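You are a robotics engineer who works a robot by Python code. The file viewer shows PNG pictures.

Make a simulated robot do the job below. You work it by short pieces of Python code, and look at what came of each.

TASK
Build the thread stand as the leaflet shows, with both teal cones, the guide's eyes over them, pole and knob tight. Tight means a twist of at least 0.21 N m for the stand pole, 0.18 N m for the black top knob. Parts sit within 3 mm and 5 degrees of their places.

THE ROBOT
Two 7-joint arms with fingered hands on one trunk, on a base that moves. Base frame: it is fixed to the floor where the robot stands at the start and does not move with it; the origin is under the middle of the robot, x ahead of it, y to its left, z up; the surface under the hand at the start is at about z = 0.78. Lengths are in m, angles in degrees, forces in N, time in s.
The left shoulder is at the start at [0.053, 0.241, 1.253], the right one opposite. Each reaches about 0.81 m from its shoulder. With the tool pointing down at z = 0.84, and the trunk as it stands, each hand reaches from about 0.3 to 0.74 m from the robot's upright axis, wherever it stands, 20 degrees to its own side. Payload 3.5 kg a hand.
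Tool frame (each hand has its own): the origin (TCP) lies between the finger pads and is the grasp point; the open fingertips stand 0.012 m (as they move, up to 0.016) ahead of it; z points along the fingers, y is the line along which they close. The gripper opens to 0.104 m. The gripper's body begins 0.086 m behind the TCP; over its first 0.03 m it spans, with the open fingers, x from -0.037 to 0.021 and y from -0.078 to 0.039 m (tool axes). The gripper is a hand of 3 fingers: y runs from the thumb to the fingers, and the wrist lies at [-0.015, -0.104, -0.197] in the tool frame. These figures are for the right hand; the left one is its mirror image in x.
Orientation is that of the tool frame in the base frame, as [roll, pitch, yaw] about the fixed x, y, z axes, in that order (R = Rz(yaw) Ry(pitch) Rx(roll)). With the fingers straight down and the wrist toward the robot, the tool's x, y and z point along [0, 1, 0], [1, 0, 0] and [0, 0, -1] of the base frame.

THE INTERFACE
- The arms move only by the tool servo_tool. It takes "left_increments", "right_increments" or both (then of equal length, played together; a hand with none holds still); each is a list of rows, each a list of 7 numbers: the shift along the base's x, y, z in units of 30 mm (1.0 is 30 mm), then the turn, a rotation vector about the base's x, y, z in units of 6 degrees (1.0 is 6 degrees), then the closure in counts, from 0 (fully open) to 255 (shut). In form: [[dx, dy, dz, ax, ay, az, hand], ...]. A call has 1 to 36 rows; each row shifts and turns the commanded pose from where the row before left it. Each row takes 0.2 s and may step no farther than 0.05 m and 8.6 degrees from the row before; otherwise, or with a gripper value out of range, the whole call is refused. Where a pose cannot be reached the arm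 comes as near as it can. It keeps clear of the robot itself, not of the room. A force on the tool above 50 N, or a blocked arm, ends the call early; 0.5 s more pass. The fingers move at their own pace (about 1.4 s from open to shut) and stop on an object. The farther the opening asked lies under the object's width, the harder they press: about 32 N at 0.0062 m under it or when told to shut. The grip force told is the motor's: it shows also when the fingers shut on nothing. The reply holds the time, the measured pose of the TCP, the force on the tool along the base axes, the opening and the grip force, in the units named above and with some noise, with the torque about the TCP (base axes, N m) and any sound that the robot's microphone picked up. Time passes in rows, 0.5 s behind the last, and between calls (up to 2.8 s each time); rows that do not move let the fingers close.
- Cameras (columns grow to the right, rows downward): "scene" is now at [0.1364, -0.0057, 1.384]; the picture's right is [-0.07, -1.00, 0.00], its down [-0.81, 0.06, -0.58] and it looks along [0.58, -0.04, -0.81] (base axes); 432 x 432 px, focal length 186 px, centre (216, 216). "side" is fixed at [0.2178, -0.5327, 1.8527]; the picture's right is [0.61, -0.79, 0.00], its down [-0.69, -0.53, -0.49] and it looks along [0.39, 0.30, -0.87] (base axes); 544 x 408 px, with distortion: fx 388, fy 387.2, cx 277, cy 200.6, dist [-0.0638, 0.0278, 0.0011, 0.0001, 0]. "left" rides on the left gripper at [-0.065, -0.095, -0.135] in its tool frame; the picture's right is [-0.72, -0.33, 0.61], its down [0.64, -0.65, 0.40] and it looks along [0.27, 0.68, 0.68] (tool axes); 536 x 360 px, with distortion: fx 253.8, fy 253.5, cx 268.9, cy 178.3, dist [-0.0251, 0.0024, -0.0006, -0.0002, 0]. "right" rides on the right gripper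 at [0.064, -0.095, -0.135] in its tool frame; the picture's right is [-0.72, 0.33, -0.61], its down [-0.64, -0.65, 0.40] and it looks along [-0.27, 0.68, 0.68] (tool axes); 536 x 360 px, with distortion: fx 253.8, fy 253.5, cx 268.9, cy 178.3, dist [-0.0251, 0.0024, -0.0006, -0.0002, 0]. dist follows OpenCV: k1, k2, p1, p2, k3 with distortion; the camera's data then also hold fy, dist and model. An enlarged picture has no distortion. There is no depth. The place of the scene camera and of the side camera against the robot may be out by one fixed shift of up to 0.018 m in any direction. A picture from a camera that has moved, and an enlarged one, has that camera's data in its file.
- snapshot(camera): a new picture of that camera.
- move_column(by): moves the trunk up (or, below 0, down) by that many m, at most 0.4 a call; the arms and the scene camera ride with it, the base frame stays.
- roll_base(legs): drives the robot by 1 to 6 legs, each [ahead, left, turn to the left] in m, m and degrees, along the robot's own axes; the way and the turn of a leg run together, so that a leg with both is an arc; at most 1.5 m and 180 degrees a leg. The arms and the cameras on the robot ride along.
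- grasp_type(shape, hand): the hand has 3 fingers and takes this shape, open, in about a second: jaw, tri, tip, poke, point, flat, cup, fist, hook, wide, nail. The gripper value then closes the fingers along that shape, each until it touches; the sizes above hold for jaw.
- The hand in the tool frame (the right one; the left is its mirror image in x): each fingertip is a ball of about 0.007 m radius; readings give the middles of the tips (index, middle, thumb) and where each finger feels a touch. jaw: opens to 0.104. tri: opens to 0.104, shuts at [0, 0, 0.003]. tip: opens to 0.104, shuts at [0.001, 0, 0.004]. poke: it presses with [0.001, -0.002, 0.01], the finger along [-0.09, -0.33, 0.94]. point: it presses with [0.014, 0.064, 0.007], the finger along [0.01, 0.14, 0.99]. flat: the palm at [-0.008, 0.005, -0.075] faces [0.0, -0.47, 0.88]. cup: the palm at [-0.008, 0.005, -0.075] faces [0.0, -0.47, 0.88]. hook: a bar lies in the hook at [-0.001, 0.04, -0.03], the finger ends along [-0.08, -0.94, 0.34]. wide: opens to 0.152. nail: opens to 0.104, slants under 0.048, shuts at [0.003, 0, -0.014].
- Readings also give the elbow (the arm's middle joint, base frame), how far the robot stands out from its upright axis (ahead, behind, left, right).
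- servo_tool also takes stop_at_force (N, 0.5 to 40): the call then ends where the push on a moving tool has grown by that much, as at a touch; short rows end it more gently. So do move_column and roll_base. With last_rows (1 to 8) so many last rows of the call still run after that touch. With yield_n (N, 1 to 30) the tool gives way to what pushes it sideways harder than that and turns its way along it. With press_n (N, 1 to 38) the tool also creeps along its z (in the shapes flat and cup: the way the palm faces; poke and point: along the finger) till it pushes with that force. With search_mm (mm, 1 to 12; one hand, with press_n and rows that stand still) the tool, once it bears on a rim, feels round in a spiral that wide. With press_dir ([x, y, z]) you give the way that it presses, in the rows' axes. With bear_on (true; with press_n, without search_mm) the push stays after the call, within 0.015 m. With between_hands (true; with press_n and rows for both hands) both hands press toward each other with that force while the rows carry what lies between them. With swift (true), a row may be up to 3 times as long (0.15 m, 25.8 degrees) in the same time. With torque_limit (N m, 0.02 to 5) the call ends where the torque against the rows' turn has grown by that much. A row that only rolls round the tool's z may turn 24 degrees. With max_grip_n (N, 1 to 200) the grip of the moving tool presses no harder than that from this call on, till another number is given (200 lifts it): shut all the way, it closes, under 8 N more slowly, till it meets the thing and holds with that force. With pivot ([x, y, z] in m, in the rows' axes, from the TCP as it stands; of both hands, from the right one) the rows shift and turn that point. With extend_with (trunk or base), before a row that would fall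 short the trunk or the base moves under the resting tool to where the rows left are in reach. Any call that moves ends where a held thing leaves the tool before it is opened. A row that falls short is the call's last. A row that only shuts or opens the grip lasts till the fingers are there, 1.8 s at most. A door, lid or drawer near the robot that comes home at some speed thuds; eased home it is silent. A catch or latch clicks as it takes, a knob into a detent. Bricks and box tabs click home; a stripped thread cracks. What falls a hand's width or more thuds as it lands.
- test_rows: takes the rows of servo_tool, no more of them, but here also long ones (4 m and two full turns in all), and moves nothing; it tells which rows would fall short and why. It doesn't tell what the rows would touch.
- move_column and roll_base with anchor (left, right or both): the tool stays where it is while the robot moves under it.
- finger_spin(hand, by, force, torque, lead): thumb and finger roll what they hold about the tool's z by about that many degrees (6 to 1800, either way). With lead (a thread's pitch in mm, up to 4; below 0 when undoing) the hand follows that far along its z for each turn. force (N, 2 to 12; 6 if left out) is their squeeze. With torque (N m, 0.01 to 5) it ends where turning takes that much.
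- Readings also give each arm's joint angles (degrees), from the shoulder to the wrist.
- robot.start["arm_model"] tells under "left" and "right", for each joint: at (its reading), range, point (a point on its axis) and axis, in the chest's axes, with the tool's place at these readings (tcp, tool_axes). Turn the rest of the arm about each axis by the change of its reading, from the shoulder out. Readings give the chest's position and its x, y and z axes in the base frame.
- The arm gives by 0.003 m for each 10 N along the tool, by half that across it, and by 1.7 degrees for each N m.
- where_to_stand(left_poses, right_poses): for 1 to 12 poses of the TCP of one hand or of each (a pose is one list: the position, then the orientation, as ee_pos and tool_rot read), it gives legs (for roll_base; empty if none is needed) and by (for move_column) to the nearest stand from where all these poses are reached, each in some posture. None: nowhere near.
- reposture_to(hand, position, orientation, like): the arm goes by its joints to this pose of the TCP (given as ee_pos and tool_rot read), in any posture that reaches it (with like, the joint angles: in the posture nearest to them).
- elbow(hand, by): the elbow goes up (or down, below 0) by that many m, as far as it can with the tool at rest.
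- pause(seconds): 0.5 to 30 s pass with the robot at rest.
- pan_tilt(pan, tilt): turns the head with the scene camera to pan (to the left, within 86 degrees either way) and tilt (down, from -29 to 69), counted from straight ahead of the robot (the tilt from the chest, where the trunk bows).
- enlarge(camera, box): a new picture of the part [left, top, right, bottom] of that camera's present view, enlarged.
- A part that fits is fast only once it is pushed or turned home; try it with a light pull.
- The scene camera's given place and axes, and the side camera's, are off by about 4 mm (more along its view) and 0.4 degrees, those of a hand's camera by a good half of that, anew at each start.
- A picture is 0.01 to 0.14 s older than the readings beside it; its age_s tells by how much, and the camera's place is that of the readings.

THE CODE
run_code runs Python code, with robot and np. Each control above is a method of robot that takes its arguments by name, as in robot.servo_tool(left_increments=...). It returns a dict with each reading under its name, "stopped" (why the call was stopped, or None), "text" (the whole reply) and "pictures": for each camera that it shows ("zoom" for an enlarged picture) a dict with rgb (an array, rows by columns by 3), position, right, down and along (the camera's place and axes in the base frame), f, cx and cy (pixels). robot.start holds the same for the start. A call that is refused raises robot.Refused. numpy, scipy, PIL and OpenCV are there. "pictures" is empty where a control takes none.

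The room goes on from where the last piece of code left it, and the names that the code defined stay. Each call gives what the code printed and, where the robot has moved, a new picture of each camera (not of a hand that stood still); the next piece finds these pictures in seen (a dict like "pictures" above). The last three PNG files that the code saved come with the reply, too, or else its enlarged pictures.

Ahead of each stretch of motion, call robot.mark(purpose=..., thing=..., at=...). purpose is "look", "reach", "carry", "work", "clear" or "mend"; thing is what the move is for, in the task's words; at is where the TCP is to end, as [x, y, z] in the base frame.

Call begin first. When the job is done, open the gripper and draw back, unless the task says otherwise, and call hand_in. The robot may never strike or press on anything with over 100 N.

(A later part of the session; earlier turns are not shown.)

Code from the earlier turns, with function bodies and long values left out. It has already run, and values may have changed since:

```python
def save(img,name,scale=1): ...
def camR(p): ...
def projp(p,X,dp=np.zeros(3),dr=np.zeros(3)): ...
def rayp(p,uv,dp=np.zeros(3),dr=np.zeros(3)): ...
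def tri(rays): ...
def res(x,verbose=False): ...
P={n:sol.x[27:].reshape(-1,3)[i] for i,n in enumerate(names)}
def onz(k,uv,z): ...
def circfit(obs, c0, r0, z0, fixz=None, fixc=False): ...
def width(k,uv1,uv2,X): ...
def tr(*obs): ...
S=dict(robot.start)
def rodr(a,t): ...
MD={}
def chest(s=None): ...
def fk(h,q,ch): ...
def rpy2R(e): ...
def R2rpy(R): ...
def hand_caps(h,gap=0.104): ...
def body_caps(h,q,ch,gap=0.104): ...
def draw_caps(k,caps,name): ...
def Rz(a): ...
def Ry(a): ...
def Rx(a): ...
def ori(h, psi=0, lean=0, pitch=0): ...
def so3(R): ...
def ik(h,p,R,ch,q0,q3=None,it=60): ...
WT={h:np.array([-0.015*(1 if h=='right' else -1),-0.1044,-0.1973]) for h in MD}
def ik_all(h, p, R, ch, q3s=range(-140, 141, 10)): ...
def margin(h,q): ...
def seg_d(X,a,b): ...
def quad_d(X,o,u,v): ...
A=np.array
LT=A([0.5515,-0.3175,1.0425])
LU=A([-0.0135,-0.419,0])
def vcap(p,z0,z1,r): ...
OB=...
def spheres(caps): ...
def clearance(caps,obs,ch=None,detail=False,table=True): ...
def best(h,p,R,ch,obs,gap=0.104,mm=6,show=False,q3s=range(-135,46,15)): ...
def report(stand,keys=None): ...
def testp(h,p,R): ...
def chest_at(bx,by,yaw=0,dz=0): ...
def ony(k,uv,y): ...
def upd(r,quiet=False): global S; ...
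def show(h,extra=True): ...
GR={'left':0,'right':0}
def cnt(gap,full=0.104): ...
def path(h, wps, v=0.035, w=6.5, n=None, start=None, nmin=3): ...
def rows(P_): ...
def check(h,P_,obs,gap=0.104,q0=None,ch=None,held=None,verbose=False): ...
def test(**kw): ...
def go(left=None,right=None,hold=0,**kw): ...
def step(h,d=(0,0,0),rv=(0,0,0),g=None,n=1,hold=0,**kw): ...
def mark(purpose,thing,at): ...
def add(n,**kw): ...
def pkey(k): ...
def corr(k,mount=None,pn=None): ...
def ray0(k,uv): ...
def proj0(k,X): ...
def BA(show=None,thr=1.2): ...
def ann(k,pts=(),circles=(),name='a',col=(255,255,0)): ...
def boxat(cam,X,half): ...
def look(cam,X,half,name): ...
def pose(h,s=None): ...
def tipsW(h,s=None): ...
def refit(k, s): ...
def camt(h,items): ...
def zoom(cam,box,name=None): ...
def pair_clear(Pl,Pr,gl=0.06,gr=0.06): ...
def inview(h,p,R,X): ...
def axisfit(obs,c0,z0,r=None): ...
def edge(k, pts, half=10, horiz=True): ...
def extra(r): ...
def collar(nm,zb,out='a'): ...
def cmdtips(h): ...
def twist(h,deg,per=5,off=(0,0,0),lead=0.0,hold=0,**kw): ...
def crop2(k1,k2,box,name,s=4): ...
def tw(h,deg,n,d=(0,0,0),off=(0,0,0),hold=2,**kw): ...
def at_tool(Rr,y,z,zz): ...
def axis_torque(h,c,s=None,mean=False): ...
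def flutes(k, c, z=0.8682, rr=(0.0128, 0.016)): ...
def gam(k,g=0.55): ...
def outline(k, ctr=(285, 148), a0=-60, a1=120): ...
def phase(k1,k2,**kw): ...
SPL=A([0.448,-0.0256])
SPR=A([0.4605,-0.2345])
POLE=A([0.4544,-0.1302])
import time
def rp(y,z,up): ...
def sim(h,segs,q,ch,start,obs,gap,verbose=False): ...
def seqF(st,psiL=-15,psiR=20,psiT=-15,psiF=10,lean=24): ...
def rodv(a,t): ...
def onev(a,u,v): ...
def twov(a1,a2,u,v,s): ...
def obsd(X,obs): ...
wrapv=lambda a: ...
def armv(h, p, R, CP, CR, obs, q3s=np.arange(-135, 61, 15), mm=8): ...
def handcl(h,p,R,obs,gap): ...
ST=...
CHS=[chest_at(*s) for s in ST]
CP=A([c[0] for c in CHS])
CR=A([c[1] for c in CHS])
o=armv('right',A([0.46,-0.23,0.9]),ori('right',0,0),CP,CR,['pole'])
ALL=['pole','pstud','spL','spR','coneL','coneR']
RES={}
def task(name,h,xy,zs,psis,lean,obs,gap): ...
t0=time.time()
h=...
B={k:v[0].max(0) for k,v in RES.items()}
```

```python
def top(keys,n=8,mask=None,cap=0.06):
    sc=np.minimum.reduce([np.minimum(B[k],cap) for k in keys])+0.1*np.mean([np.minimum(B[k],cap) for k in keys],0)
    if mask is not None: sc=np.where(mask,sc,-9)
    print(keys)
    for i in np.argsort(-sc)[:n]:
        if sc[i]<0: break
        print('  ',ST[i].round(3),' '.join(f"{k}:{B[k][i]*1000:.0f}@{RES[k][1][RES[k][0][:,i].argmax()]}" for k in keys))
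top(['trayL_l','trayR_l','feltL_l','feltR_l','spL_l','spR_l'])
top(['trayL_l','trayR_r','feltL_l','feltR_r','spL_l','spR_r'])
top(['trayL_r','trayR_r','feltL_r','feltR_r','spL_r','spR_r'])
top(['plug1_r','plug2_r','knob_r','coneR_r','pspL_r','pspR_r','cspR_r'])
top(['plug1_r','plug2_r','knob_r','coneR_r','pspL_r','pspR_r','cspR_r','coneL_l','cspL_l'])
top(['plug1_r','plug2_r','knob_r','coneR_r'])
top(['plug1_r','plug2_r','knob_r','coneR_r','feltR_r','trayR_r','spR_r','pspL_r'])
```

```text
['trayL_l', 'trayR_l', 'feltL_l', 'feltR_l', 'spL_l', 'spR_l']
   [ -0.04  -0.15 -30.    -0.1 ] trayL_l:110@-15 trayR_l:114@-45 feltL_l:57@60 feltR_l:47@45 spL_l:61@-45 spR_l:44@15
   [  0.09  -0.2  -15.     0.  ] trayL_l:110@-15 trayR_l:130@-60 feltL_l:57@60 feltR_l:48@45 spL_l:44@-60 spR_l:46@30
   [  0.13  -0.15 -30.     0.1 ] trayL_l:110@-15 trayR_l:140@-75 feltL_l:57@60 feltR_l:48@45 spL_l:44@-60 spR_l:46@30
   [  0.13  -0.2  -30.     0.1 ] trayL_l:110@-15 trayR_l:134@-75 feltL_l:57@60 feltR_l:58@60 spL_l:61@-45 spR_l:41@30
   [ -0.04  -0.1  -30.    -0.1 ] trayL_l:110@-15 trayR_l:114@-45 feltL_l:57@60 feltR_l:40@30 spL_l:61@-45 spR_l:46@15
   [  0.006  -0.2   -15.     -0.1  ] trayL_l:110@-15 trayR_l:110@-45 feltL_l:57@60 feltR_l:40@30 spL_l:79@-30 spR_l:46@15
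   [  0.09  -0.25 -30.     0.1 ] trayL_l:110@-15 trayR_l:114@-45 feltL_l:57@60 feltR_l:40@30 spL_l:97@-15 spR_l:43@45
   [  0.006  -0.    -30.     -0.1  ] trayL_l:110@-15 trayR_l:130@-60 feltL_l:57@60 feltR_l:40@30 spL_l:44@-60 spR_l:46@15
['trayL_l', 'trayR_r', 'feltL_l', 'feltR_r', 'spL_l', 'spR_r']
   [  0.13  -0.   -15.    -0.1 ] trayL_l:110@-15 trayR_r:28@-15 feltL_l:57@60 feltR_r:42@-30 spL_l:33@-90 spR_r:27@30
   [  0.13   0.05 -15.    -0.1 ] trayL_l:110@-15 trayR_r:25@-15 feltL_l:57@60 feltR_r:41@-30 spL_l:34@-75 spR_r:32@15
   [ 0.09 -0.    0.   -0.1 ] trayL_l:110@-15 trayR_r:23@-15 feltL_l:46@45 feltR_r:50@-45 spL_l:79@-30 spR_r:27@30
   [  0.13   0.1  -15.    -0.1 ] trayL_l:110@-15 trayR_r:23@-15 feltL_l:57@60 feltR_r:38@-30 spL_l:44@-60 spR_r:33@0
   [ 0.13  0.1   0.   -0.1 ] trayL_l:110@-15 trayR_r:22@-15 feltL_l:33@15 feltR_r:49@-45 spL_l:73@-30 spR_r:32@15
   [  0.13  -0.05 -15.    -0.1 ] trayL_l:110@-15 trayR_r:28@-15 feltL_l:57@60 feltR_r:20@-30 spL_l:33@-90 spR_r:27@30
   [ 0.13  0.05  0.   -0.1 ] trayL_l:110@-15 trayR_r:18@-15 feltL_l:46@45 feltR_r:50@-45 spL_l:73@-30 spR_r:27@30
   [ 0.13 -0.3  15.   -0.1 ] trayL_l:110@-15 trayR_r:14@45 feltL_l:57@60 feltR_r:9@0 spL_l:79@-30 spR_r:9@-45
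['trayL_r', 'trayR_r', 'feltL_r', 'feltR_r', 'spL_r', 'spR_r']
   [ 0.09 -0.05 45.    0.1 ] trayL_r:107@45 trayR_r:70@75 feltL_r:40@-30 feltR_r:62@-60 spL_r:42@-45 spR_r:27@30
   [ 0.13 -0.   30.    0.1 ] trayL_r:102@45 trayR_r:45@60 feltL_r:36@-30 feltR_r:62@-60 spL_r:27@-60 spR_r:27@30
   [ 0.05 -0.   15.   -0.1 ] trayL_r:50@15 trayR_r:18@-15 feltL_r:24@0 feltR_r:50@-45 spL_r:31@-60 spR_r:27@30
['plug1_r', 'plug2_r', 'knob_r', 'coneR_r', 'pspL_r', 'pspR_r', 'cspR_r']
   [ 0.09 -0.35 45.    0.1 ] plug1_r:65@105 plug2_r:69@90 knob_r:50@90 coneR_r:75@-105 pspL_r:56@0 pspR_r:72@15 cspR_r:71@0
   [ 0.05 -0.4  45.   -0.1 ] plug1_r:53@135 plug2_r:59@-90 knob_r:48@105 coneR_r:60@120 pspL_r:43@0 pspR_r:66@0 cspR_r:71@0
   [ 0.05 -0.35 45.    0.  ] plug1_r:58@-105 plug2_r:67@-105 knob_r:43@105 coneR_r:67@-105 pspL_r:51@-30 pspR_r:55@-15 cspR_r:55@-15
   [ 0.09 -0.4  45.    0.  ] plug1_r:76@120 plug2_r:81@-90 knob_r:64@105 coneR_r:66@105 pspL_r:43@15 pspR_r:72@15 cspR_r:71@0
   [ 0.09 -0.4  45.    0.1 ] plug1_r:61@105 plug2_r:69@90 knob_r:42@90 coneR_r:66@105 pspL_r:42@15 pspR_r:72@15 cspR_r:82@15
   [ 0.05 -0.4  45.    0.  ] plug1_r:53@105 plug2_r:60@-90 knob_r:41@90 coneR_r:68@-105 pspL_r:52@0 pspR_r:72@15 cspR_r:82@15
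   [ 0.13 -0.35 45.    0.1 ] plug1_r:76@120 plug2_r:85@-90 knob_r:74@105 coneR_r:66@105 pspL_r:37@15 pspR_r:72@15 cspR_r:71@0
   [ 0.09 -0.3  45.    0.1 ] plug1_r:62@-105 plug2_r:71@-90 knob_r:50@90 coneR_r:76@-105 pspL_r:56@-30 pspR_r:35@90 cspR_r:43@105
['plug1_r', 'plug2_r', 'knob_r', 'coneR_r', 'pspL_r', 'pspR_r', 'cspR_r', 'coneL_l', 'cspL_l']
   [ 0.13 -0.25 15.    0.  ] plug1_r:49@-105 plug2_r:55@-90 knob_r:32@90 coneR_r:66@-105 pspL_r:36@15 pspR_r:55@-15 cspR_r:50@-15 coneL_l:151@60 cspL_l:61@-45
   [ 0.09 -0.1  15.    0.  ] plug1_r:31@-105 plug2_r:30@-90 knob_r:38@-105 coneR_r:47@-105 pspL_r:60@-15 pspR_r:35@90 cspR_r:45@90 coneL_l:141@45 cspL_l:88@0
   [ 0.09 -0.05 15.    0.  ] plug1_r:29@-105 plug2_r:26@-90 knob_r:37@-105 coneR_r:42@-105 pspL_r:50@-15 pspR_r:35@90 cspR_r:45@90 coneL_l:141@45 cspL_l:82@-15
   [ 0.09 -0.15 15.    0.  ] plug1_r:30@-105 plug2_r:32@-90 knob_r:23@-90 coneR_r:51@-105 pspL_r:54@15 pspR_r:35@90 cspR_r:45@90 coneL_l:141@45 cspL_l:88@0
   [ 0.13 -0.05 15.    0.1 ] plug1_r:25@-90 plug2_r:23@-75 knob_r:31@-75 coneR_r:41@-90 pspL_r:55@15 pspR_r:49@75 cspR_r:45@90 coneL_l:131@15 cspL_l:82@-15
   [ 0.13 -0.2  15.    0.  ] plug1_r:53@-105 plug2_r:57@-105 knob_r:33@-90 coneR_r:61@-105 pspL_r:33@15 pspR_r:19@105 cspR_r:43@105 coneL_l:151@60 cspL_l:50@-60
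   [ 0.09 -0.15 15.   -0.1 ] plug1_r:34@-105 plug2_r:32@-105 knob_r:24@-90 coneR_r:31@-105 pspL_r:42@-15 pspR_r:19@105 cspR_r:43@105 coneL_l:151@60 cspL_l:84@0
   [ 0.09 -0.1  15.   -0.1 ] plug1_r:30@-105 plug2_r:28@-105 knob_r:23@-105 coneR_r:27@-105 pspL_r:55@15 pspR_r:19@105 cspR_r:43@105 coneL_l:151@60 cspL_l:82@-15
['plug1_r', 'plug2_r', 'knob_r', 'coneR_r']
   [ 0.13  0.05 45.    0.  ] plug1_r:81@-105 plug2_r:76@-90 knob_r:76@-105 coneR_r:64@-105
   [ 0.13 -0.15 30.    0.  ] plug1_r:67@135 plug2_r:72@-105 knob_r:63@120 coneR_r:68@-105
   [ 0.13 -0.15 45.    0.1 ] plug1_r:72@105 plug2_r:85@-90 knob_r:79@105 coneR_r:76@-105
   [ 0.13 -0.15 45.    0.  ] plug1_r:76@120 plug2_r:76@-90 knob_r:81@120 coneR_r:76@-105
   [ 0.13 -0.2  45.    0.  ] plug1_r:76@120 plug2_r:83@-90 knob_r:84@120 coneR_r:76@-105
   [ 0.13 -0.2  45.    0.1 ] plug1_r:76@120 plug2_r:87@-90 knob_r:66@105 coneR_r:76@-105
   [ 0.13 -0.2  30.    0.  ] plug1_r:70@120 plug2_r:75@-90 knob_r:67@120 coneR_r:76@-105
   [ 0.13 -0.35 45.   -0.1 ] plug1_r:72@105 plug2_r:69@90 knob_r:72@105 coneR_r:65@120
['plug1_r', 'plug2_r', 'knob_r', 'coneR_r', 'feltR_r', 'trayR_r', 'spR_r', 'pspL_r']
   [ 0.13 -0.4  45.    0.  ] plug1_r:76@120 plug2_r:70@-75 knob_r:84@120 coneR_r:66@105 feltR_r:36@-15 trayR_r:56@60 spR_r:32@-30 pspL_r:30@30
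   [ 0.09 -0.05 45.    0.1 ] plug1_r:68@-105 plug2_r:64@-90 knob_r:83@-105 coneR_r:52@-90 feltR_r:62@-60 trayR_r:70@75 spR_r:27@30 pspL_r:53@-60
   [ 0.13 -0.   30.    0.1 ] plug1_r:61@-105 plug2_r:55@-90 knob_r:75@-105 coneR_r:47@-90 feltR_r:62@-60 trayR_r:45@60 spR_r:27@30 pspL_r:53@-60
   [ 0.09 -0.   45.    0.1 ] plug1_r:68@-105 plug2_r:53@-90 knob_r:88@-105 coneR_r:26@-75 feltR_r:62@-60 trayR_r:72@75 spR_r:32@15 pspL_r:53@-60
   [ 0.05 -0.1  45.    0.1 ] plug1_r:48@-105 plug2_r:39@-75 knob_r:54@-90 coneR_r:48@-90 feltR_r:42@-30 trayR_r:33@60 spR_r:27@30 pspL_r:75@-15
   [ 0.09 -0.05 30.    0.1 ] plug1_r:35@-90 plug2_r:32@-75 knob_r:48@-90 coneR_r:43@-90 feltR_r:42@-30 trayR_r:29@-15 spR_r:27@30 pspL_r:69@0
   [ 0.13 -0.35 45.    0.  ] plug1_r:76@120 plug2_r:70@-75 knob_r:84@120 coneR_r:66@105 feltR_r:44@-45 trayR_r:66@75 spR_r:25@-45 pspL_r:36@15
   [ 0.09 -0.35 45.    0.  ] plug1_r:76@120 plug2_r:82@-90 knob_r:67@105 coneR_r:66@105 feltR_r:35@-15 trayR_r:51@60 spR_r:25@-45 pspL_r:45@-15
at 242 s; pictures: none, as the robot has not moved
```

```python
def at(xy,z): return A([xy[0],xy[1],z])
def seqF(st,psiL=-35,psiR=20,psiT=-20,psiF=20,lean=23,lf=0,verbose=False):
    q=A([73,27,-73,89,53,-57,60.]);p0=A([0.575,0.03,0.995]);R_=ori('left',psiT,lean)
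    for f in np.linspace(0,1,12):
        ch=chest_at(0.0056+f*(st[0]-0.0056),-0.001+(st[1]+0.001)*f,st[2]*f,st[3]*f);q,ok=ik('left',p0,R_,ch,q)
    O=lambda s:ori('left',s,lean);F=lambda s:ori('left',s,lf)
    tL,tR,fL,fR=P['trayL'],P['trayR'],P['feltL'],P['feltR']
    segs=[('trayL',[(at(tL,0.88),O(psiT),0),(at(tL,0.806),None,0)],None),
     ('carry',[(at(tL,0.9),None,0),(at((0.55,0),0.99),None,0),(at(SPL,0.985),O(psiL),0)],None),
     ('put spL',[(at(SPL,0.861),None,0)],None),
     ('put spL up',[(at(SPL,0.90),None,0),(at(SPL+0.04*A([-np.sin(np.radians(psiL)),np.cos(np.radians(psiL))]),0.99),None,0)],None),
     ('trayR',[(at((0.58,-0.02),0.99),None,0),(at(tR,0.9),O(psiT),0),(at(tR,0.806),None,0)],None),
     ('carry',[(at(tR,0.9),None,0),(at((0.60,-0.15),1.035),O(0),0),(at((0.54,-0.21),1.045),O(psiR/2),0),(at((0.475,-0.2345),1.025),O(psiR),0),(at(SPR,0.985),O(psiR),0)],None),
     ('put spR',[(at(SPR,0.861),None,0)],None),
     ('put spR up',[(at(SPR,0.99),None,0)],None)]
    print(st,q.round(0));q,cur=sim('left',segs,q,ch,(p0,R_),['pole','pstud','spL','spR','coneL'],0.125,verbose)
    segs=[('feltL',[(at((0.475,-0.2345),1.03),O(psiR),0),(at((0.55,-0.21),1.045),None,0),(at((0.64,-0.12),1.03),None,0),(at(fL,0.87),F(psiF),0),(at(fL,0.80),None,0)],None),
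     ('carry',[(at(fL,0.87),None,0),(at((0.56,0),0.99),None,0),(at(SPL,0.985),F(psiL),0)],None),
     ('put spL',[(at(SPL,0.895),None,0)],None),
     ('put spL up',[(at(SPL,0.99),None,0)],None),
     ('feltR',[(at((0.56,-0.03),0.99),None,0),(at(fR,0.87),F(psiF),0),(at(fR,0.80),None,0)],None),
     ('carry',[(at(fR,0.87),None,0),(at((0.62,-0.15),1.035),None,0),(at((0.54,-0.21),1.045),F(psiR),0),(at((0.475,-0.2345),1.025),F(psiR),0),(at(SPR,0.985),F(psiR),0)],None),
     ('put spR',[(at(SPR,0.895),None,0)],None)]
    sim('left',segs,q,ch,cur,['pole','pstud','spL','spR','coneL'],0.1,verbose)
seqF((0.03,-0.2,-15,-0.1))
seqF((0.11,-0.2,-15,0),psiL=-60)
```

```text
(0.03, -0.2, -15, -0.1) [ 70.  89. -61. 112. 100. -52.  23.]
trayL n 9 clear ((0.094, 'spL', 'th2'), 0) fails 0 margin 34 maxq6 -35 jump 6 q [ 56.  66. -68.  80. 100. -35.   1.] elb [0.35 0.24 1.07]
carry n 12 clear ((0.04, 'spL', 'th2'), 8) fails 0 margin 8 maxq6 -36 jump 9 q [ 69. 100. -65. 136. 103. -45.  21.] elb [0.22 0.31 1.18]
put spL n 6 clear ((0.058, 'pole', 'idx2'), 0) fails 0 margin 8 maxq6 -25 jump 5 q [ 57.  94. -80. 131.  82. -25.  21.] elb [0.25 0.3  1.15]
put spL up n 6 clear ((0.058, 'pole', 'idx2'), 0) fails 0 margin 10 maxq6 -27 jump 9 q [ 70. 101. -65. 129. 111. -47.   9.] elb [0.22 0.31 1.18]
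trayR n 13 clear ((0.059, 'spL', 'th2'), 1) fails 0 margin 18 maxq6 -36 jump 8 q [ 62.  52. -73.  88.  67. -36.  39.] elb [0.39 0.18 1.04]
carry n 15 clear ((0.019, 'pstud', 'flange'), 9) fails 0 margin 0 maxq6 -38 jump 12 q [  87.   29.  -80.  138.   47. -114.  138.] elb [0.46 0.06 1.12]
put spR n 6 clear ((0.022, 'pole', 'fore'), 2) fails 0 margin 1 maxq6 -104 jump 6 q [  75.   30.  -97.  133.   24. -104.  142.] elb [0.44 0.07 1.05]
put spR up n 6 clear ((0.021, 'pole', 'fore'), 2) fails 0 margin 0 maxq6 -105 jump 6 q [  87.   29.  -79.  138.   48. -115.  138.] elb [0.46 0.06 1.12]
feltL n 19 clear ((0.017, 'wall', 'idx1'), 15) fails 0 margin 0 maxq6 -54 jump 9 q [ 75.  36. -83.  49.  48. -54.  62.] elb [0.44 0.1  1.07]
carry n 21 clear ((0.012, 'pstud', 'cam'), 11) fails 7 margin 0 maxq6 -56 jump 12 q [ 89.  92. -75. 144.  74. -65.  41.] elb [0.26 0.3  1.16]
put spL n 5 clear ((0.077, 'pole', 'backI'), 4) fails 5 margin 0 maxq6 -53 jump 9 q [ 76.  91. -88. 144.  48. -53.  49.] elb [0.26 0.3  1.15]
put spL up n 5 clear ((0.08, 'pole', 'backI'), 0) fails 5 margin 0 maxq6 -54 jump 9 q [ 89.  92. -74. 144.  75. -66.  41.] elb [0.26 0.3  1.16]
feltR n 16 clear ((0.019, 'wall', 'idx1'), 12) fails 1 margin 0 maxq6 -56 jump 12 q [ 78.  10. -84.  25.  46. -56.  65.] elb [ 0.45 -0.04  1.07]
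carry n 18 clear ((0.018, 'wall', 'idx1'), 0) fails 0 margin 0 maxq6 -58 jump 10 q [ 103.   18.  -91.  121.   71. -114.  133.] elb [0.46 0.   1.19]
put spR n 5 clear ((-0.023, 'pstud', 'fore'), 4) fails 0 margin 2 maxq6 -108 jump 4 q [  94.   17. -101.  120.   59. -108.  137.] elb [ 0.46 -0.    1.14]
(0.11, -0.2, -15, 0) [ 57.  96. -71. 123.  87. -29.  28.]
trayL n 9 clear ((0.094, 'spL', 'th2'), 0) fails 0 margin 23 maxq6 -18 jump 7 q [ 44.  64. -74.  82. 102. -18.  -4.] elb [0.39 0.25 1.14]
carry n 15 clear ((0.029, 'pole', 'idx2'), 14) fails 0 margin 11 maxq6 -19 jump 13 q [ 57.  95. -75. 133. 111. -38. -18.] elb [0.3  0.31 1.26]
put spL n 6 clear ((0.029, 'pole', 'idx2'), 0) fails 0 margin 12 maxq6 -25 jump 4 q [ 47.  82. -85. 119. 108. -25. -30.] elb [0.34 0.29 1.2 ]
put spL up n 6 clear ((0.029, 'pole', 'idx2'), 0) fails 0 margin 17 maxq6 -26 jump 6 q [ 59.  93. -74. 124. 118. -44. -25.] elb [0.31 0.31 1.25]
trayR n 14 clear ((0.066, 'pole', 'cam'), 10) fails 0 margin 22 maxq6 -24 jump 17 q [ 53.  50. -82.  88.  46. -24.  58.] elb [0.43 0.19 1.11]
carry n 15 clear ((0.019, 'pstud', 'flange'), 9) fails 0 margin 0 maxq6 -25 jump 17 q [  81.   21. -103.  140.   32. -114.  156.] elb [0.51 0.03 1.18]
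put spR n 6 clear ((-0.0, 'pole', 'fore'), 3) fails 0 margin 2 maxq6 -101 jump 5 q [  71.   20. -118.  125.   14. -101.  160.] elb [0.49 0.03 1.12]
put spR up n 6 clear ((-0.001, 'pole', 'fore'), 1) fails 0 margin 0 maxq6 -103 jump 5 q [  82.   21. -102.  141.   33. -115.  156.] elb [0.51 0.03 1.18]
feltL n 19 clear ((0.017, 'wall', 'idx1'), 15) fails 0 margin 0 maxq6 -45 jump 9 q [  73.   38. -105.   57.   44.  -45.   87.] elb [0.49 0.12 1.15]
carry n 24 clear ((0.014, 'pstud', 'cam'), 10) fails 13 margin 0 maxq6 -42 jump 12 q [  88.   98. -105.  144.   64.  -42.   13.] elb [0.28 0.32 1.25]
put spL n 5 clear ((0.031, 'pole', 'idx1'), 4) fails 2 margin 0 maxq6 -30 jump 10 q [  79.   88. -118.  140.   34.  -30.   30.] elb [0.33 0.3  1.23]
put spL up n 5 clear ((0.031, 'pole', 'idx1'), 0) fails 4 margin 0 maxq6 -31 jump 11 q [  90.   98. -105.  144.   65.  -43.   12.] elb [0.28 0.32 1.25]
feltR n 20 clear ((0.018, 'wall', 'idx1'), 16) fails 1 margin 0 maxq6 -42 jump 10 q [ 71.  15. -98.  40.  43. -53.  86.] elb [ 0.49 -0.    1.13]
carry n 18 clear ((0.018, 'wall', 'idx1'), 0) fails 0 margin 0 maxq6 -55 jump 10 q [  92.   10. -102.  126.   61. -114.  149.] elb [ 0.52 -0.03  1.23]
put spR n 5 clear ((-0.024, 'pstud', 'fore'), 4) fails 0 margin 2 maxq6 -106 jump 4 q [  83.    9. -114.  118.   49. -106.  150.] elb [ 0.51 -0.04  1.18]
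at 242 s; pictures: none, as the robot has not moved
```

```python
ST=A([(x,y,w,z) for x in (0.0056,0.05,0.09,0.13) for y in np.arange(-0.401,0.11,0.05) for w in (-15,0,15,30,45) for z in (-0.1,-0.05,0,0.06,0.12)])
CHS=[chest_at(*s) for s in ST];CP=A([c[0] for c in CHS]);CR=A([c[1] for c in CHS]);RES={}
t0=time.time()
for h,rng in (('left',range(-75,61,15)),('right',range(-60,91,15))):
    for tag,ln in (('+',23),('0',0),('-',-24)):
        if h=='left' and tag=='-': continue
        for it,gap,z in (('trayL',0.135,0.806),('trayR',0.135,0.806),('feltL',0.104,0.80),('feltR',0.104,0.80)):
            if it.startswith('felt') and tag!='0': continue
            if h=='right' and it=='trayL': continue
            task(it+'_'+h[0]+tag,h,P[it],[z],rng,ln,ALL,gap)
        zl=0.895 if tag=='0' else 0.861
        if h=='left' or tag=='0': task('spL_'+h[0]+tag,h,SPL,[zl,0.98],rng,ln,['pole','pstud','spR'],0.125)
        task('spR_'+h[0]+tag,h,SPR,[zl,0.98],rng,ln,['pole','pstud','spL'],0.125)
print(time.time()-t0)
h='right'
for it,gap,z in (('plug1',0.045,0.813),('plug2',0.045,0.813),('knob',0.05,0.797)):
    task(it+'_r',h,P[it],[z],range(-105,136,15),0,ALL,gap)
task('coneR_r',h,(0.6646,-0.61),[0.865],range(-105,136,15),0,['pole'],0.08)
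task('coneL_l','left',P['coneL'],[0.865],range(-90,61,15),0,['pole'],0.08)
rng=range(-60,106,15)
task('pspL_r',h,SPL,[0.895,1.005],rng,0,['pole','pstud','spR'],0.04)
task('pspR_r',h,SPR,[0.895,1.06],rng,0,['pole','pstud','spL'],0.07)
task('cspL_l','left',SPL,[0.945,1.06],range(-90,61,15),0,['pole','pstud','spR'],0.075)
B={k:v[0].max(0) for k,v in RES.items()};print(time.time()-t0)
here=(np.abs(ST-[0.0056,-0.001,0,0]).sum(1)<1e-3)
for k in B:
    i=np.where(here)[0][0]
    if B[k][i]>0: print('here',k,[(ps,round(c*1000)) for ps,c in zip(RES[k][1],RES[k][0][:,i]) if c>0])
```

```text
17.563260078430176
25.949761390686035
here trayL_l+ [(15, 88), (30, 56)]
here spL_l+ [(-75, 34), (-60, 44), (-45, 61), (-30, 79), (-15, 97), (0, 114), (15, 105), (30, 82), (45, 58)]
here spL_l0 [(-75, 34), (-60, 43), (-45, 58), (-30, 74), (-15, 82), (0, 88), (15, 67), (30, 40)]
here trayR_r+ [(-30, 6), (-15, 20), (0, 21)]
here spR_r+ [(-45, 25), (-30, 31), (-15, 30), (0, 32), (15, 30), (30, 25)]
here trayR_r0 [(0, 11), (15, 32), (30, 46)]
here spL_r0 [(-60, 39), (-45, 53), (-30, 69), (-15, 75), (0, 77), (15, 61), (30, 42), (45, 17)]
here spR_r0 [(-30, 27), (-15, 55), (0, 66), (15, 72), (30, 73), (45, 57), (60, 41), (75, 25)]
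here trayR_r- [(60, 29), (75, 34)]
here spR_r- [(-15, 23), (0, 46), (15, 52), (30, 50), (45, 43), (60, 26)]
here coneL_l [(-15, 130), (0, 131), (15, 131), (30, 134)]
here pspL_r [(-60, 53), (-45, 60), (-30, 69), (-15, 75), (0, 77), (15, 61), (30, 42), (45, 17)]
here pspR_r [(-30, 27), (-15, 55), (0, 66), (15, 72), (30, 70), (45, 60), (60, 51), (75, 43), (90, 36), (105, 21)]
here cspL_l [(-90, 46), (-75, 45), (-60, 50), (-45, 61), (-30, 75), (-15, 82), (0, 88), (15, 67), (30, 40)]
at 242 s; pictures: none, as the robot has not moved
```

```python
top(['trayL_l+','spL_l+','trayR_r+','spR_r+','feltL_l0','spL_l0','feltR_r0','spR_r0'],5)
top(['trayL_l+','spL_l+','trayR_r-','spR_r-','feltL_l0','spL_l0','feltR_r0','spR_r0'],5)
top(['trayL_l+','spL_l+','trayR_l+','spR_l+','feltL_l0','spL_l0'],5)
top(['feltL_l0','spL_l0','feltR_r0','spR_r0'],5)
top(['feltR_r0','spR_r0','plug1_r','plug2_r','knob_r','coneR_r','pspL_r','pspR_r'],5)
top(['feltL_r0','spL_r0','feltR_r0','spR_r0','plug1_r','plug2_r','knob_r','coneR_r','pspL_r','pspR_r'],5)
top(['feltL_l0','spL_l0','feltR_r0','spR_r0','plug1_r','plug2_r','knob_r','coneR_r','pspL_r','pspR_r'],5)
top(['plug1_r','plug2_r','knob_r','coneR_r','pspL_r','pspR_r'],6)
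top(['plug1_r','plug2_r','knob_r','coneR_r','pspL_r','pspR_r','coneL_l','cspL_l'],6)
```

```text
['trayL_l+', 'spL_l+', 'trayR_r+', 'spR_r+', 'feltL_l0', 'spL_l0', 'feltR_r0', 'spR_r0']
   [ 0.13   0.049  0.    -0.1  ] trayL_l+:112@-15 spL_l+:74@-30 trayR_r+:16@-15 spR_r+:25@30 feltL_l0:32@-30 spL_l0:54@-45 feltR_r0:37@-30 spR_r0:25@75
   [  0.13    0.099 -15.     -0.1  ] trayL_l+:112@-15 spL_l+:44@-60 trayR_r+:20@-15 spR_r+:32@0 feltL_l0:59@-75 spL_l0:56@-45 feltR_r0:-1@0 spR_r0:73@30
['trayL_l+', 'spL_l+', 'trayR_r-', 'spR_r-', 'feltL_l0', 'spL_l0', 'feltR_r0', 'spR_r0']
['trayL_l+', 'spL_l+', 'trayR_l+', 'spR_l+', 'feltL_l0', 'spL_l0']
   [  0.05   -0.051 -15.     -0.1  ] trayL_l+:112@-15 spL_l+:44@-60 trayR_l+:132@-60 spR_l+:44@15 feltL_l0:40@-45 spL_l0:40@30
   [  0.13   -0.001 -15.      0.   ] trayL_l+:112@-15 spL_l+:44@-60 trayR_l+:132@-60 spR_l+:37@15 feltL_l0:40@-45 spL_l0:47@15
   [  0.09   -0.001 -15.     -0.05 ] trayL_l+:112@-15 spL_l+:44@-60 trayR_l+:132@-60 spR_l+:33@15 feltL_l0:40@-45 spL_l0:67@15
   [  0.05   -0.001 -15.     -0.1  ] trayL_l+:112@-15 spL_l+:61@-45 trayR_l+:132@-60 spR_l+:44@15 feltL_l0:32@-30 spL_l0:85@0
   [ 0.09  -0.101  0.    -0.1  ] trayL_l+:112@-15 spL_l+:61@-45 trayR_l+:132@-60 spR_l+:44@15 feltL_l0:32@-30 spL_l0:40@30
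['feltL_l0', 'spL_l0', 'feltR_r0', 'spR_r0']
   [ 0.13   0.049  0.    -0.1  ] feltL_l0:32@-30 spL_l0:54@-45 feltR_r0:37@-30 spR_r0:25@75
   [ 0.09  -0.051  0.    -0.1  ] feltL_l0:30@0 spL_l0:53@0 feltR_r0:32@0 spR_r0:25@75
   [ 0.13  -0.001  0.    -0.05 ] feltL_l0:30@0 spL_l0:43@-60 feltR_r0:33@30 spR_r0:25@75
   [  0.13    0.099 -15.     -0.1  ] feltL_l0:59@-75 spL_l0:56@-45 feltR_r0:-1@0 spR_r0:73@30
['feltR_r0', 'spR_r0', 'plug1_r', 'plug2_r', 'knob_r', 'coneR_r', 'pspL_r', 'pspR_r']
   [ 0.09  -0.401 45.    -0.1  ] feltR_r0:39@45 spR_r0:66@0 plug1_r:72@105 plug2_r:68@90 knob_r:54@105 coneR_r:65@120 pspL_r:35@15 pspR_r:66@0
   [ 0.09  -0.401 45.    -0.05 ] feltR_r0:31@30 spR_r0:66@0 plug1_r:76@120 plug2_r:69@90 knob_r:69@105 coneR_r:66@105 pspL_r:32@15 pspR_r:66@0
   [ 0.13  -0.401 45.     0.   ] feltR_r0:40@45 spR_r0:72@15 plug1_r:76@120 plug2_r:70@-75 knob_r:84@120 coneR_r:66@105 pspL_r:30@30 pspR_r:66@0
   [ 0.05  -0.351 45.    -0.05 ] feltR_r0:22@15 spR_r0:55@-15 plug1_r:54@120 plug2_r:69@-105 knob_r:47@105 coneR_r:65@120 pspL_r:51@-30 pspR_r:55@-15
   [ 0.13  -0.051 30.     0.12 ] feltR_r0:32@0 spR_r0:25@75 plug1_r:60@-105 plug2_r:55@-90 knob_r:59@-90 coneR_r:66@-105 pspL_r:50@0 pspR_r:21@105
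['feltL_r0', 'spL_r0', 'feltR_r0', 'spR_r0', 'plug1_r', 'plug2_r', 'knob_r', 'coneR_r', 'pspL_r', 'pspR_r']
   [ 0.006 -0.051 30.    -0.1  ] feltL_r0:5@0 spL_r0:6@-30 feltR_r0:37@-30 spR_r0:25@75 plug1_r:6@-105 plug2_r:3@-90 knob_r:6@-105 coneR_r:22@-90 pspL_r:6@-30 pspR_r:43@75
['feltL_l0', 'spL_l0', 'feltR_r0', 'spR_r0', 'plug1_r', 'plug2_r', 'knob_r', 'coneR_r', 'pspL_r', 'pspR_r']
   [ 0.13  -0.001  0.    -0.05 ] feltL_l0:30@0 spL_l0:43@-60 feltR_r0:33@30 spR_r0:25@75 plug1_r:18@-105 plug2_r:14@-90 knob_r:15@-105 coneR_r:28@-105 pspL_r:9@-15 pspR_r:43@75
['plug1_r', 'plug2_r', 'knob_r', 'coneR_r', 'pspL_r', 'pspR_r']
   [ 0.05  -0.351 45.    -0.05 ] plug1_r:54@120 plug2_r:69@-105 knob_r:47@105 coneR_r:65@120 pspL_r:51@-30 pspR_r:55@-15
   [ 0.09  -0.401 45.     0.06 ] plug1_r:76@120 plug2_r:69@-90 knob_r:50@90 coneR_r:66@105 pspL_r:47@15 pspR_r:72@15
   [ 0.05  -0.401 45.    -0.1  ] plug1_r:53@135 plug2_r:59@-90 knob_r:48@105 coneR_r:60@120 pspL_r:45@0 pspR_r:66@0
   [ 0.05  -0.401 45.    -0.05 ] plug1_r:55@120 plug2_r:65@-90 knob_r:47@90 coneR_r:66@105 pspL_r:44@0 pspR_r:72@15
   [ 0.05  -0.351 45.     0.   ] plug1_r:58@-105 plug2_r:66@-105 knob_r:43@105 coneR_r:67@-105 pspL_r:52@-30 pspR_r:55@-15
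   [ 0.09  -0.401 45.     0.   ] plug1_r:76@120 plug2_r:81@-90 knob_r:64@105 coneR_r:66@105 pspL_r:42@15 pspR_r:66@0
['plug1_r', 'plug2_r', 'knob_r', 'coneR_r', 'pspL_r', 'pspR_r', 'coneL_l', 'cspL_l']
   [ 0.13  -0.251 15.     0.   ] plug1_r:48@-105 plug2_r:55@-90 knob_r:32@90 coneR_r:66@-105 pspL_r:36@15 pspR_r:50@-15 coneL_l:151@60 cspL_l:61@-45
   [ 0.09  -0.101 15.     0.   ] plug1_r:31@-105 plug2_r:30@-90 knob_r:38@-105 coneR_r:47@-105 pspL_r:62@-15 pspR_r:36@90 coneL_l:141@45 cspL_l:88@0
   [ 0.09  -0.051 15.     0.   ] plug1_r:29@-105 plug2_r:26@-90 knob_r:37@-105 coneR_r:42@-105 pspL_r:52@-15 pspR_r:36@90 coneL_l:141@45 cspL_l:82@-15
   [ 0.09  -0.101 15.    -0.05 ] plug1_r:34@-105 plug2_r:32@-105 knob_r:24@-105 coneR_r:40@-105 pspL_r:61@0 pspR_r:36@90 coneL_l:151@60 cspL_l:82@-15
   [ 0.09  -0.151 15.     0.   ] plug1_r:30@-105 plug2_r:32@-90 knob_r:23@-90 coneR_r:51@-105 pspL_r:54@15 pspR_r:36@90 coneL_l:141@45 cspL_l:88@0
   [ 0.09  -0.201 15.    -0.1  ] plug1_r:36@-105 plug2_r:35@-90 knob_r:23@-90 coneR_r:38@-105 pspL_r:25@15 pspR_r:36@90 coneL_l:151@60 cspL_l:61@-45
at 242 s; pictures: none, as the robot has not moved
```

```python
top(['trayL_l+','spL_l+','trayR_r+','spR_r+'],6)
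top(['trayL_l+','spL_l+','trayR_r-','spR_r-'],8)
top(['trayL_l+','spL_l+','trayR_r-','spR_r-'],8,mask=(ST[:,2]==0)&(ST[:,3]==0))
top(['feltL_l0','feltR_r0'],10)
```

```text
['trayL_l+', 'spL_l+', 'trayR_r+', 'spR_r+']
   [ 0.13  -0.351 30.    -0.05 ] trayL_l+:75@15 spL_l+:114@0 trayR_r+:46@60 spR_r+:31@-30
   [ 0.13  -0.351 30.     0.   ] trayL_l+:44@30 spL_l+:114@0 trayR_r+:37@60 spR_r+:31@-30
   [  0.13    0.099 -15.      0.06 ] trayL_l+:112@-15 spL_l+:88@-15 trayR_r+:29@0 spR_r+:32@0
   [ 0.13  -0.051  0.     0.06 ] trayL_l+:112@-15 spL_l+:97@-15 trayR_r+:29@-15 spR_r+:30@15
   [ 0.13  -0.001  0.     0.06 ] trayL_l+:112@-15 spL_l+:94@-15 trayR_r+:29@-15 spR_r+:30@15
   [0.13  0.049 0.    0.06 ] trayL_l+:112@-15 spL_l+:94@-15 trayR_r+:29@-15 spR_r+:32@0
['trayL_l+', 'spL_l+', 'trayR_r-', 'spR_r-']
   [ 0.13  -0.301 30.    -0.05 ] trayL_l+:99@0 spL_l+:114@0 trayR_r-:44@-15 spR_r-:45@15
   [ 0.09  -0.301 30.    -0.1  ] trayL_l+:93@0 spL_l+:114@0 trayR_r-:38@-15 spR_r-:52@15
   [ 0.09  -0.201 15.    -0.1  ] trayL_l+:112@-15 spL_l+:97@-15 trayR_r-:37@-15 spR_r-:39@0
   [0.09  0.049 0.    0.06 ] trayL_l+:99@0 spL_l+:106@0 trayR_r-:37@75 spR_r-:46@0
   [ 0.13  -0.301 30.    -0.1  ] trayL_l+:112@-15 spL_l+:114@0 trayR_r-:56@-15 spR_r-:36@15
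   [ 0.13  -0.351 45.    -0.1  ] trayL_l+:37@30 spL_l+:114@0 trayR_r-:59@-15 spR_r-:40@15
   [ 0.13  -0.351 30.    -0.1  ] trayL_l+:99@0 spL_l+:114@0 trayR_r-:36@0 spR_r-:52@15
   [  0.09    0.049 -15.      0.   ] trayL_l+:112@-15 spL_l+:79@-30 trayR_r-:35@75 spR_r-:52@15
['trayL_l+', 'spL_l+', 'trayR_r-', 'spR_r-']
   [ 0.006 -0.001  0.     0.   ] trayL_l+:88@15 spL_l+:114@0 trayR_r-:34@75 spR_r-:52@15
   [0.05  0.099 0.    0.   ] trayL_l+:88@15 spL_l+:114@0 trayR_r-:33@75 spR_r-:46@0
   [ 0.006 -0.051  0.     0.   ] trayL_l+:99@0 spL_l+:114@0 trayR_r-:32@75 spR_r-:52@15
   [0.05  0.049 0.    0.   ] trayL_l+:112@-15 spL_l+:114@0 trayR_r-:30@75 spR_r-:46@0
   [ 0.05  -0.151  0.     0.   ] trayL_l+:112@-15 spL_l+:97@-15 trayR_r-:29@60 spR_r-:52@15
   [ 0.006 -0.101  0.     0.   ] trayL_l+:99@0 spL_l+:114@0 trayR_r-:29@60 spR_r-:52@15
   [ 0.05  -0.101  0.     0.   ] trayL_l+:112@-15 spL_l+:114@0 trayR_r-:29@60 spR_r-:52@15
   [ 0.05  -0.051  0.     0.   ] trayL_l+:112@-15 spL_l+:114@0 trayR_r-:29@60 spR_r-:52@15
['feltL_l0', 'feltR_r0']
   [ 0.13  -0.101  0.    -0.1  ] feltL_l0:51@-60 feltR_r0:37@-30
   [ 0.13  -0.001  0.    -0.1  ] feltL_l0:40@-45 feltR_r0:37@-30
   [ 0.13  -0.051  0.    -0.1  ] feltL_l0:40@-45 feltR_r0:37@-30
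   [ 0.13   0.049  0.    -0.1  ] feltL_l0:32@-30 feltR_r0:37@-30
   [ 0.13  -0.101  0.    -0.05 ] feltL_l0:34@30 feltR_r0:32@0
   [ 0.13  -0.051  0.    -0.05 ] feltL_l0:32@-30 feltR_r0:32@-15
   [ 0.13  -0.151 15.    -0.1  ] feltL_l0:30@0 feltR_r0:46@-45
   [ 0.13  -0.201 15.    -0.1  ] feltL_l0:30@0 feltR_r0:39@45
   [ 0.13  -0.001  0.    -0.05 ] feltL_l0:30@0 feltR_r0:33@30
   [ 0.09  -0.051  0.    -0.1  ] feltL_l0:30@0 feltR_r0:32@0
at 242 s; pictures: none, as the robot has not moved
```

```python
DZ=(-0.12,-0.08,-0.04,0,0.04,0.08,0.12)
BS=[(x,y,w) for x in (0.10,0.115,0.13) for y in np.arange(-0.32,-0.09,0.03) for w in (8,14,20,26,32)]
ST=A([(*b,z) for b in BS for z in DZ])
CHS=[chest_at(*s) for s in ST];CP=A([c[0] for c in CHS]);CR=A([c[1] for c in CHS]);RES={}
t0=time.time();L=range(-75,61,15);Rr=range(-60,91,15)
task('trayL','left',P['trayL'],[0.806],L,23,ALL,0.135);task('tspL','left',SPL,[0.861,0.98],L,23,['pole','pstud','spR'],0.125)
task('trayR-','right',P['trayR'],[0.806],Rr,-24,ALL,0.135);task('tspR-','right',SPR,[0.861,0.98],Rr,-24,['pole','pstud','spL'],0.125)
task('trayR+','right',P['trayR'],[0.806],Rr,22,ALL,0.135);task('tspR+','right',SPR,[0.861,0.98],Rr,22,['pole','pstud','spL'],0.125)
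task('feltL','left',P['feltL'],[0.80],L,0,ALL,0.104);task('feltR','right',P['feltR'],[0.80],Rr,0,ALL,0.104)
task('fspL','left',SPL,[0.895,1.06],L,0,['pole','pstud','spR'],0.1);task('fspR','right',SPR,[0.895,1.06],range(-30,76,15),0,['pole','pstud','spL'],0.1)
for it,gap,z in (('plug1',0.045,0.813),('plug2',0.045,0.813),('knob',0.05,0.797)):
    task(it,'right',P[it],[z],range(-105,136,15),0,ALL,gap)
task('coneR','right',(0.6646,-0.61),[0.865],range(-105,136,15),0,['pole'],0.08)
task('coneL','left',P['coneL'],[0.865],L,0,['pole'],0.08)
task('pspL','right',SPL,[0.895,1.005],Rr,0,['pole','pstud','spR'],0.04)
task('guide','left',P['gC'],[0.803],[8],0,['pole'],0.04)
task('gput','left',POLE+[-0.003,0.055],[1.10,1.13],[3],0,['spR'],0.04)
B={k:v[0].max(0).reshape(len(BS),len(DZ)) for k,v in RES.items()};print(time.time()-t0)
G={'T-':['trayL','tspL','trayR-','tspR-'],'T+':['trayL','tspL','trayR+','tspR+'],'Fp':['feltL','feltR'],'Fq':['fspL','fspR'],'rest':['plug1','plug2','knob','coneR','coneL','pspL','fspL','fspR','guide','gput']}
GS={g:np.minimum.reduce([B[k] for k in ks]) for g,ks in G.items()}
sc=np.minimum.reduce([np.maximum(GS['T-'].max(1),GS['T+'].max(1)),GS['Fp'].max(1)+0.01,GS['rest'].max(1)])
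for i in np.argsort(-sc)[:12]:
    print(np.round(BS[i],3),' | '.join(g+' '+','.join('%d'%(v*1000) if v>0 else '.' for v in GS[g][i]) for g in G))
```

```text
19.9591383934021
[ 0.1  -0.17  8.  ] T- 36,27,18,17,25,28,. | T+ .,.,.,.,25,30,. | Fp 25,.,.,.,.,.,. | Fq .,27,.,32,32,55,72 | rest .,13,.,.,.,.,.
[ 0.1 -0.2  8. ] T- 30,22,17,16,24,28,. | T+ .,.,.,.,25,28,. | Fp 5,.,.,.,.,.,. | Fq 27,32,32,46,55,66,72 | rest 7,9,.,.,.,.,.
[ 0.115 -0.2   14.   ] T- 7,30,30,20,18,26,. | T+ .,.,.,.,.,26,. | Fp 27,.,.,.,.,.,. | Fq .,.,.,.,27,27,55 | rest .,.,.,.,6,.,.
[ 0.1  -0.11  8.  ] T- .,.,11,14,27,28,. | T+ .,.,.,.,27,31,. | Fp 30,.,.,.,.,.,. | Fq .,.,.,.,32,32,43 | rest .,.,.,.,5,.,.
[ 0.115 -0.11   8.   ] T- .,.,.,11,23,28,. | T+ .,.,.,.,.,27,. | Fp 34,.,.,.,.,.,. | Fq .,.,.,.,.,32,43 | rest .,.,.,.,.,0,.
[ 0.1  -0.14  8.  ] T- 12,10,11,18,26,28,. | T+ .,.,.,.,25,30,. | Fp 29,.,.,.,.,.,. | Fq .,.,.,.,32,43,57 | rest .,.,.,.,0,.,.
[ 0.115 -0.26  14.   ] T- 22,18,19,17,16,28,. | T+ .,.,12,12,16,29,. | Fp 4,.,.,.,.,.,. | Fq 43,55,55,55,66,72,72 | rest .,.,.,.,.,.,.
[ 0.115 -0.14   8.   ] T- 10,6,8,20,22,28,28 | T+ .,.,.,.,.,27,30 | Fp 34,30,.,.,.,.,. | Fq .,.,.,.,.,32,43 | rest .,.,.,.,.,.,.
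[ 0.115 -0.29  14.   ] T- 18,18,9,15,17,.,. | T+ .,.,.,12,18,11,. | Fp .,.,.,.,.,.,. | Fq 50,57,57,68,72,72,72 | rest .,.,.,.,.,.,.
[ 0.13 -0.11  8.  ] T- .,.,.,9,12,28,28 | T+ .,.,.,.,.,27,32 | Fp 40,32,.,.,.,.,. | Fq .,.,.,.,.,.,32 | rest .,.,.,.,.,.,.
[ 0.115 -0.17   8.   ] T- 10,12,24,17,21,28,29 | T+ .,.,.,.,.,31,28 | Fp 21,20,.,.,.,.,. | Fq .,.,.,.,27,32,55 | rest .,.,.,.,.,.,.
[ 0.115 -0.32  20.   ] T- 18,18,18,16,13,.,. | T+ .,14,.,12,14,.,. | Fp .,.,.,.,.,.,. | Fq 55,63,63,72,72,72,72 | rest .,.,.,.,.,.,.
at 242 s; pictures: none, as the robot has not moved
```

```python
p,R=pose('left');GR['left']=cnt(0.046)
Rt=ori('left',15,24)
wps=[(p+[0,0,0.10],None,None),(p+[0.0,0.004,0.15],None,None),(A([0.475,-0.03,1.012]),ori('left',5,6),cnt(0.06)),(A([0.57,0.008,0.975]),ori('left',12,18),0),(at(P['trayL'][:2]+[-0.012,0.005],0.875),Rt,0)]
Pl=path('left',wps,v=0.032)
q=check('left',Pl,['pole','pstud','spL','spR','coneL'],gap=0.06,verbose=True)
test(left=Pl)
P2=path('left',[(at(P['trayL'],0.80),Rt,0)],start=(Pl[-1][0],Pl[-1][1]))
q=check('left',P2,['pole','pstud','spL','spR','coneL'],gap=0.15,q0=q,verbose=True)
test(left=Pl+P2[1:])
```

```text
0 [ 0.451 -0.077  0.853] True (0.015, 'spL', 'backM') [ 66.  -1. -96.  84.  24. -85.  96.] [0.315 0.205 1.103]
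1 [ 0.451 -0.077  0.877] True (0.016, 'spL', 'backM') [ 68.  -1. -95.  87.  26. -88.  96.] [0.321 0.208 1.113]
2 [ 0.451 -0.077  0.909] True (0.022, 'pole', 'backI') [ 71.  -0. -92.  90.  29. -91.  95.] [0.327 0.211 1.127]
3 [ 0.451 -0.077  0.94 ] True (0.022, 'pole', 'backI') [ 74.  -0. -90.  93.  32. -95.  94.] [0.334 0.212 1.141]
4 [ 0.451 -0.076  0.975] True (0.024, 'pole', 'backI') [ 77.   0. -87.  96.  35. -98.  93.] [0.34  0.213 1.157]
5 [ 0.452 -0.069  0.998] True (0.032, 'pole', 'backI') [  78.    2.  -84.   99.   36. -100.   93.] [0.343 0.222 1.167]
6 [ 0.468 -0.039  1.011] True (0.038, 'spL', 'th2') [ 78.   9. -81. 104.  37. -98.  92.] [0.344 0.261 1.168]
7 [ 0.489 -0.02   1.01 ] True (0.031, 'spL', 'th2') [ 77.  14. -80. 104.  37. -93.  92.] [0.34  0.285 1.164]
8 [ 0.517 -0.008  1.001] True (0.036, 'spL', 'th2') [ 76.  17. -79. 101.  35. -87.  91.] [0.335 0.3   1.158]
9 [0.548 0.002 0.988] True (0.057, 'spL', 'th2') [ 74.  18. -78.  96.  34. -80.  90.] [0.331 0.308 1.15 ]
10 [0.574 0.009 0.973] True (0.071, 'pole', 'cam') [ 72.  18. -77.  90.  33. -74.  90.] [0.327 0.31  1.142]
11 [0.596 0.014 0.954] True (0.08, 'pole', 'cam') [ 71.  18. -77.  84.  32. -68.  89.] [0.325 0.305 1.136]
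12 [0.616 0.018 0.931] True (0.093, 'pole', 'cam') [ 69.  16. -77.  76.  31. -61.  87.] [0.323 0.298 1.127]
13 [0.634 0.021 0.903] True (0.1, 'spL', 'cam') [ 67.  14. -77.  68.  31. -54.  86.] [0.321 0.285 1.118]
14 [0.645 0.022 0.882] True (0.095, 'spL', 'cam') [ 66.  11. -77.  61.  30. -49.  85.] [0.319 0.273 1.111]
15 [0.649 0.022 0.875] True (0.093, 'spL', 'cam') [ 66.  10. -77.  58.  30. -47.  85.] [0.319 0.267 1.109]
rows 16 min clearance ((0.015, 'spL', 'backM'), 0, True) ik fails [] end q [ 66.  10. -77.  58.  30. -47.  85.] elbow [0.319 0.267 1.109]
every row is in reach
0 [0.65  0.022 0.867] True (0.09, 'spL', 'cam') [ 65.   9. -77.  56.  30. -45.  85.] [0.318 0.263 1.107]
1 [0.653 0.02  0.848] True (0.084, 'spL', 'cam') [ 64.   7. -78.  50.  30. -41.  84.] [0.316 0.249 1.102]
2 [0.657 0.019 0.823] True (0.074, 'table', 'th1') [ 63.   2. -78.  40.  31. -35.  81.] [0.313 0.226 1.097]
3 [0.66  0.018 0.806] True (0.057, 'table', 'th1') [ 63.  -2. -78.  30.  34. -30.  77.] [0.31  0.201 1.096]
4 [0.661 0.017 0.8  ] True (0.052, 'table', 'th1') [ 63.  -4. -78.  25.  36. -27.  74.] [0.308 0.189 1.097]
rows 5 min clearance ((0.052, 'table', 'th1'), 4, True) ik fails [] end q [ 63.  -4. -78.  25.  36. -27.  74.] elbow [0.308 0.189 1.097]
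every row is in reach
at 242 s; pictures: scene, side
```

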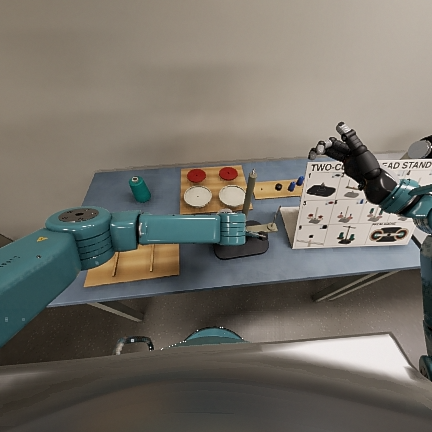

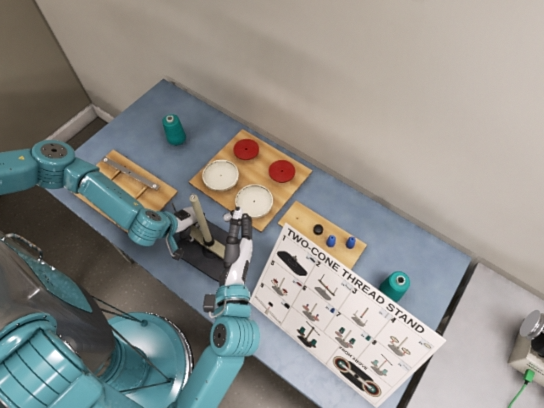

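```python
GR['left']=255
mark('clear','cross arm',p+[0,0,0.15])
r=step('left',g=cnt(0.046),n=1)
print(S['left_touch'])
p,R=pose('left');Rt=ori('left',20,24)
wps=[(p+[0,0,0.10],None,None),(p+[0.0,0.004,0.15],None,None),(A([0.475,-0.03,1.014]),ori('left',6,6),cnt(0.06)),(A([0.57,0.008,0.978]),ori('left',15,18),0),(at(P['trayL'][:2]+[-0.012,0.005],0.875),Rt,0)]
Pl=path('left',wps,v=0.032)
if all(t is None for t in S['left_touch']):
    mark('reach','left tray',Pl[-1][0])
    r=go(left=Pl)
    r=upd(robot.grasp_type(shape='wide',hand='left'));GR['left']=0;show('left')
```

```text
left p [0.4506, -0.0767, 0.8421] rot [180.0, 0.1, 93.4] F [0.0, -0.8, -0.3] T [0.0, -0.02, -0.02] gap 0.0453 grip 0.1
   q [65.3, -1.6, -97.1, 82.1, 23.6, -83.5, 96.7] elbow [0.3122, 0.2033, 1.0995] tips [[-0.0062, 0.0302, 0.0041], [0.011, 0.0295, 0.0039], [0.0002, -0.0314, 0.003]] chest [0.0333, -0.0012, 1.2531] t 243.2
  * left_mean force : [-0.14, -0.12, 0.25]
  * right_mean force : [0.04, -0.23, 0.13]
  * left joints allow a turn about the tool's z of : [70.0, -50.0]
[[-0.0063, 0.0152, 0.004], [0.0104, 0.0148, 0.0033], [0.0002, -0.0153, 0.0029]]
at 243 s; pictures: scene, left, side
```

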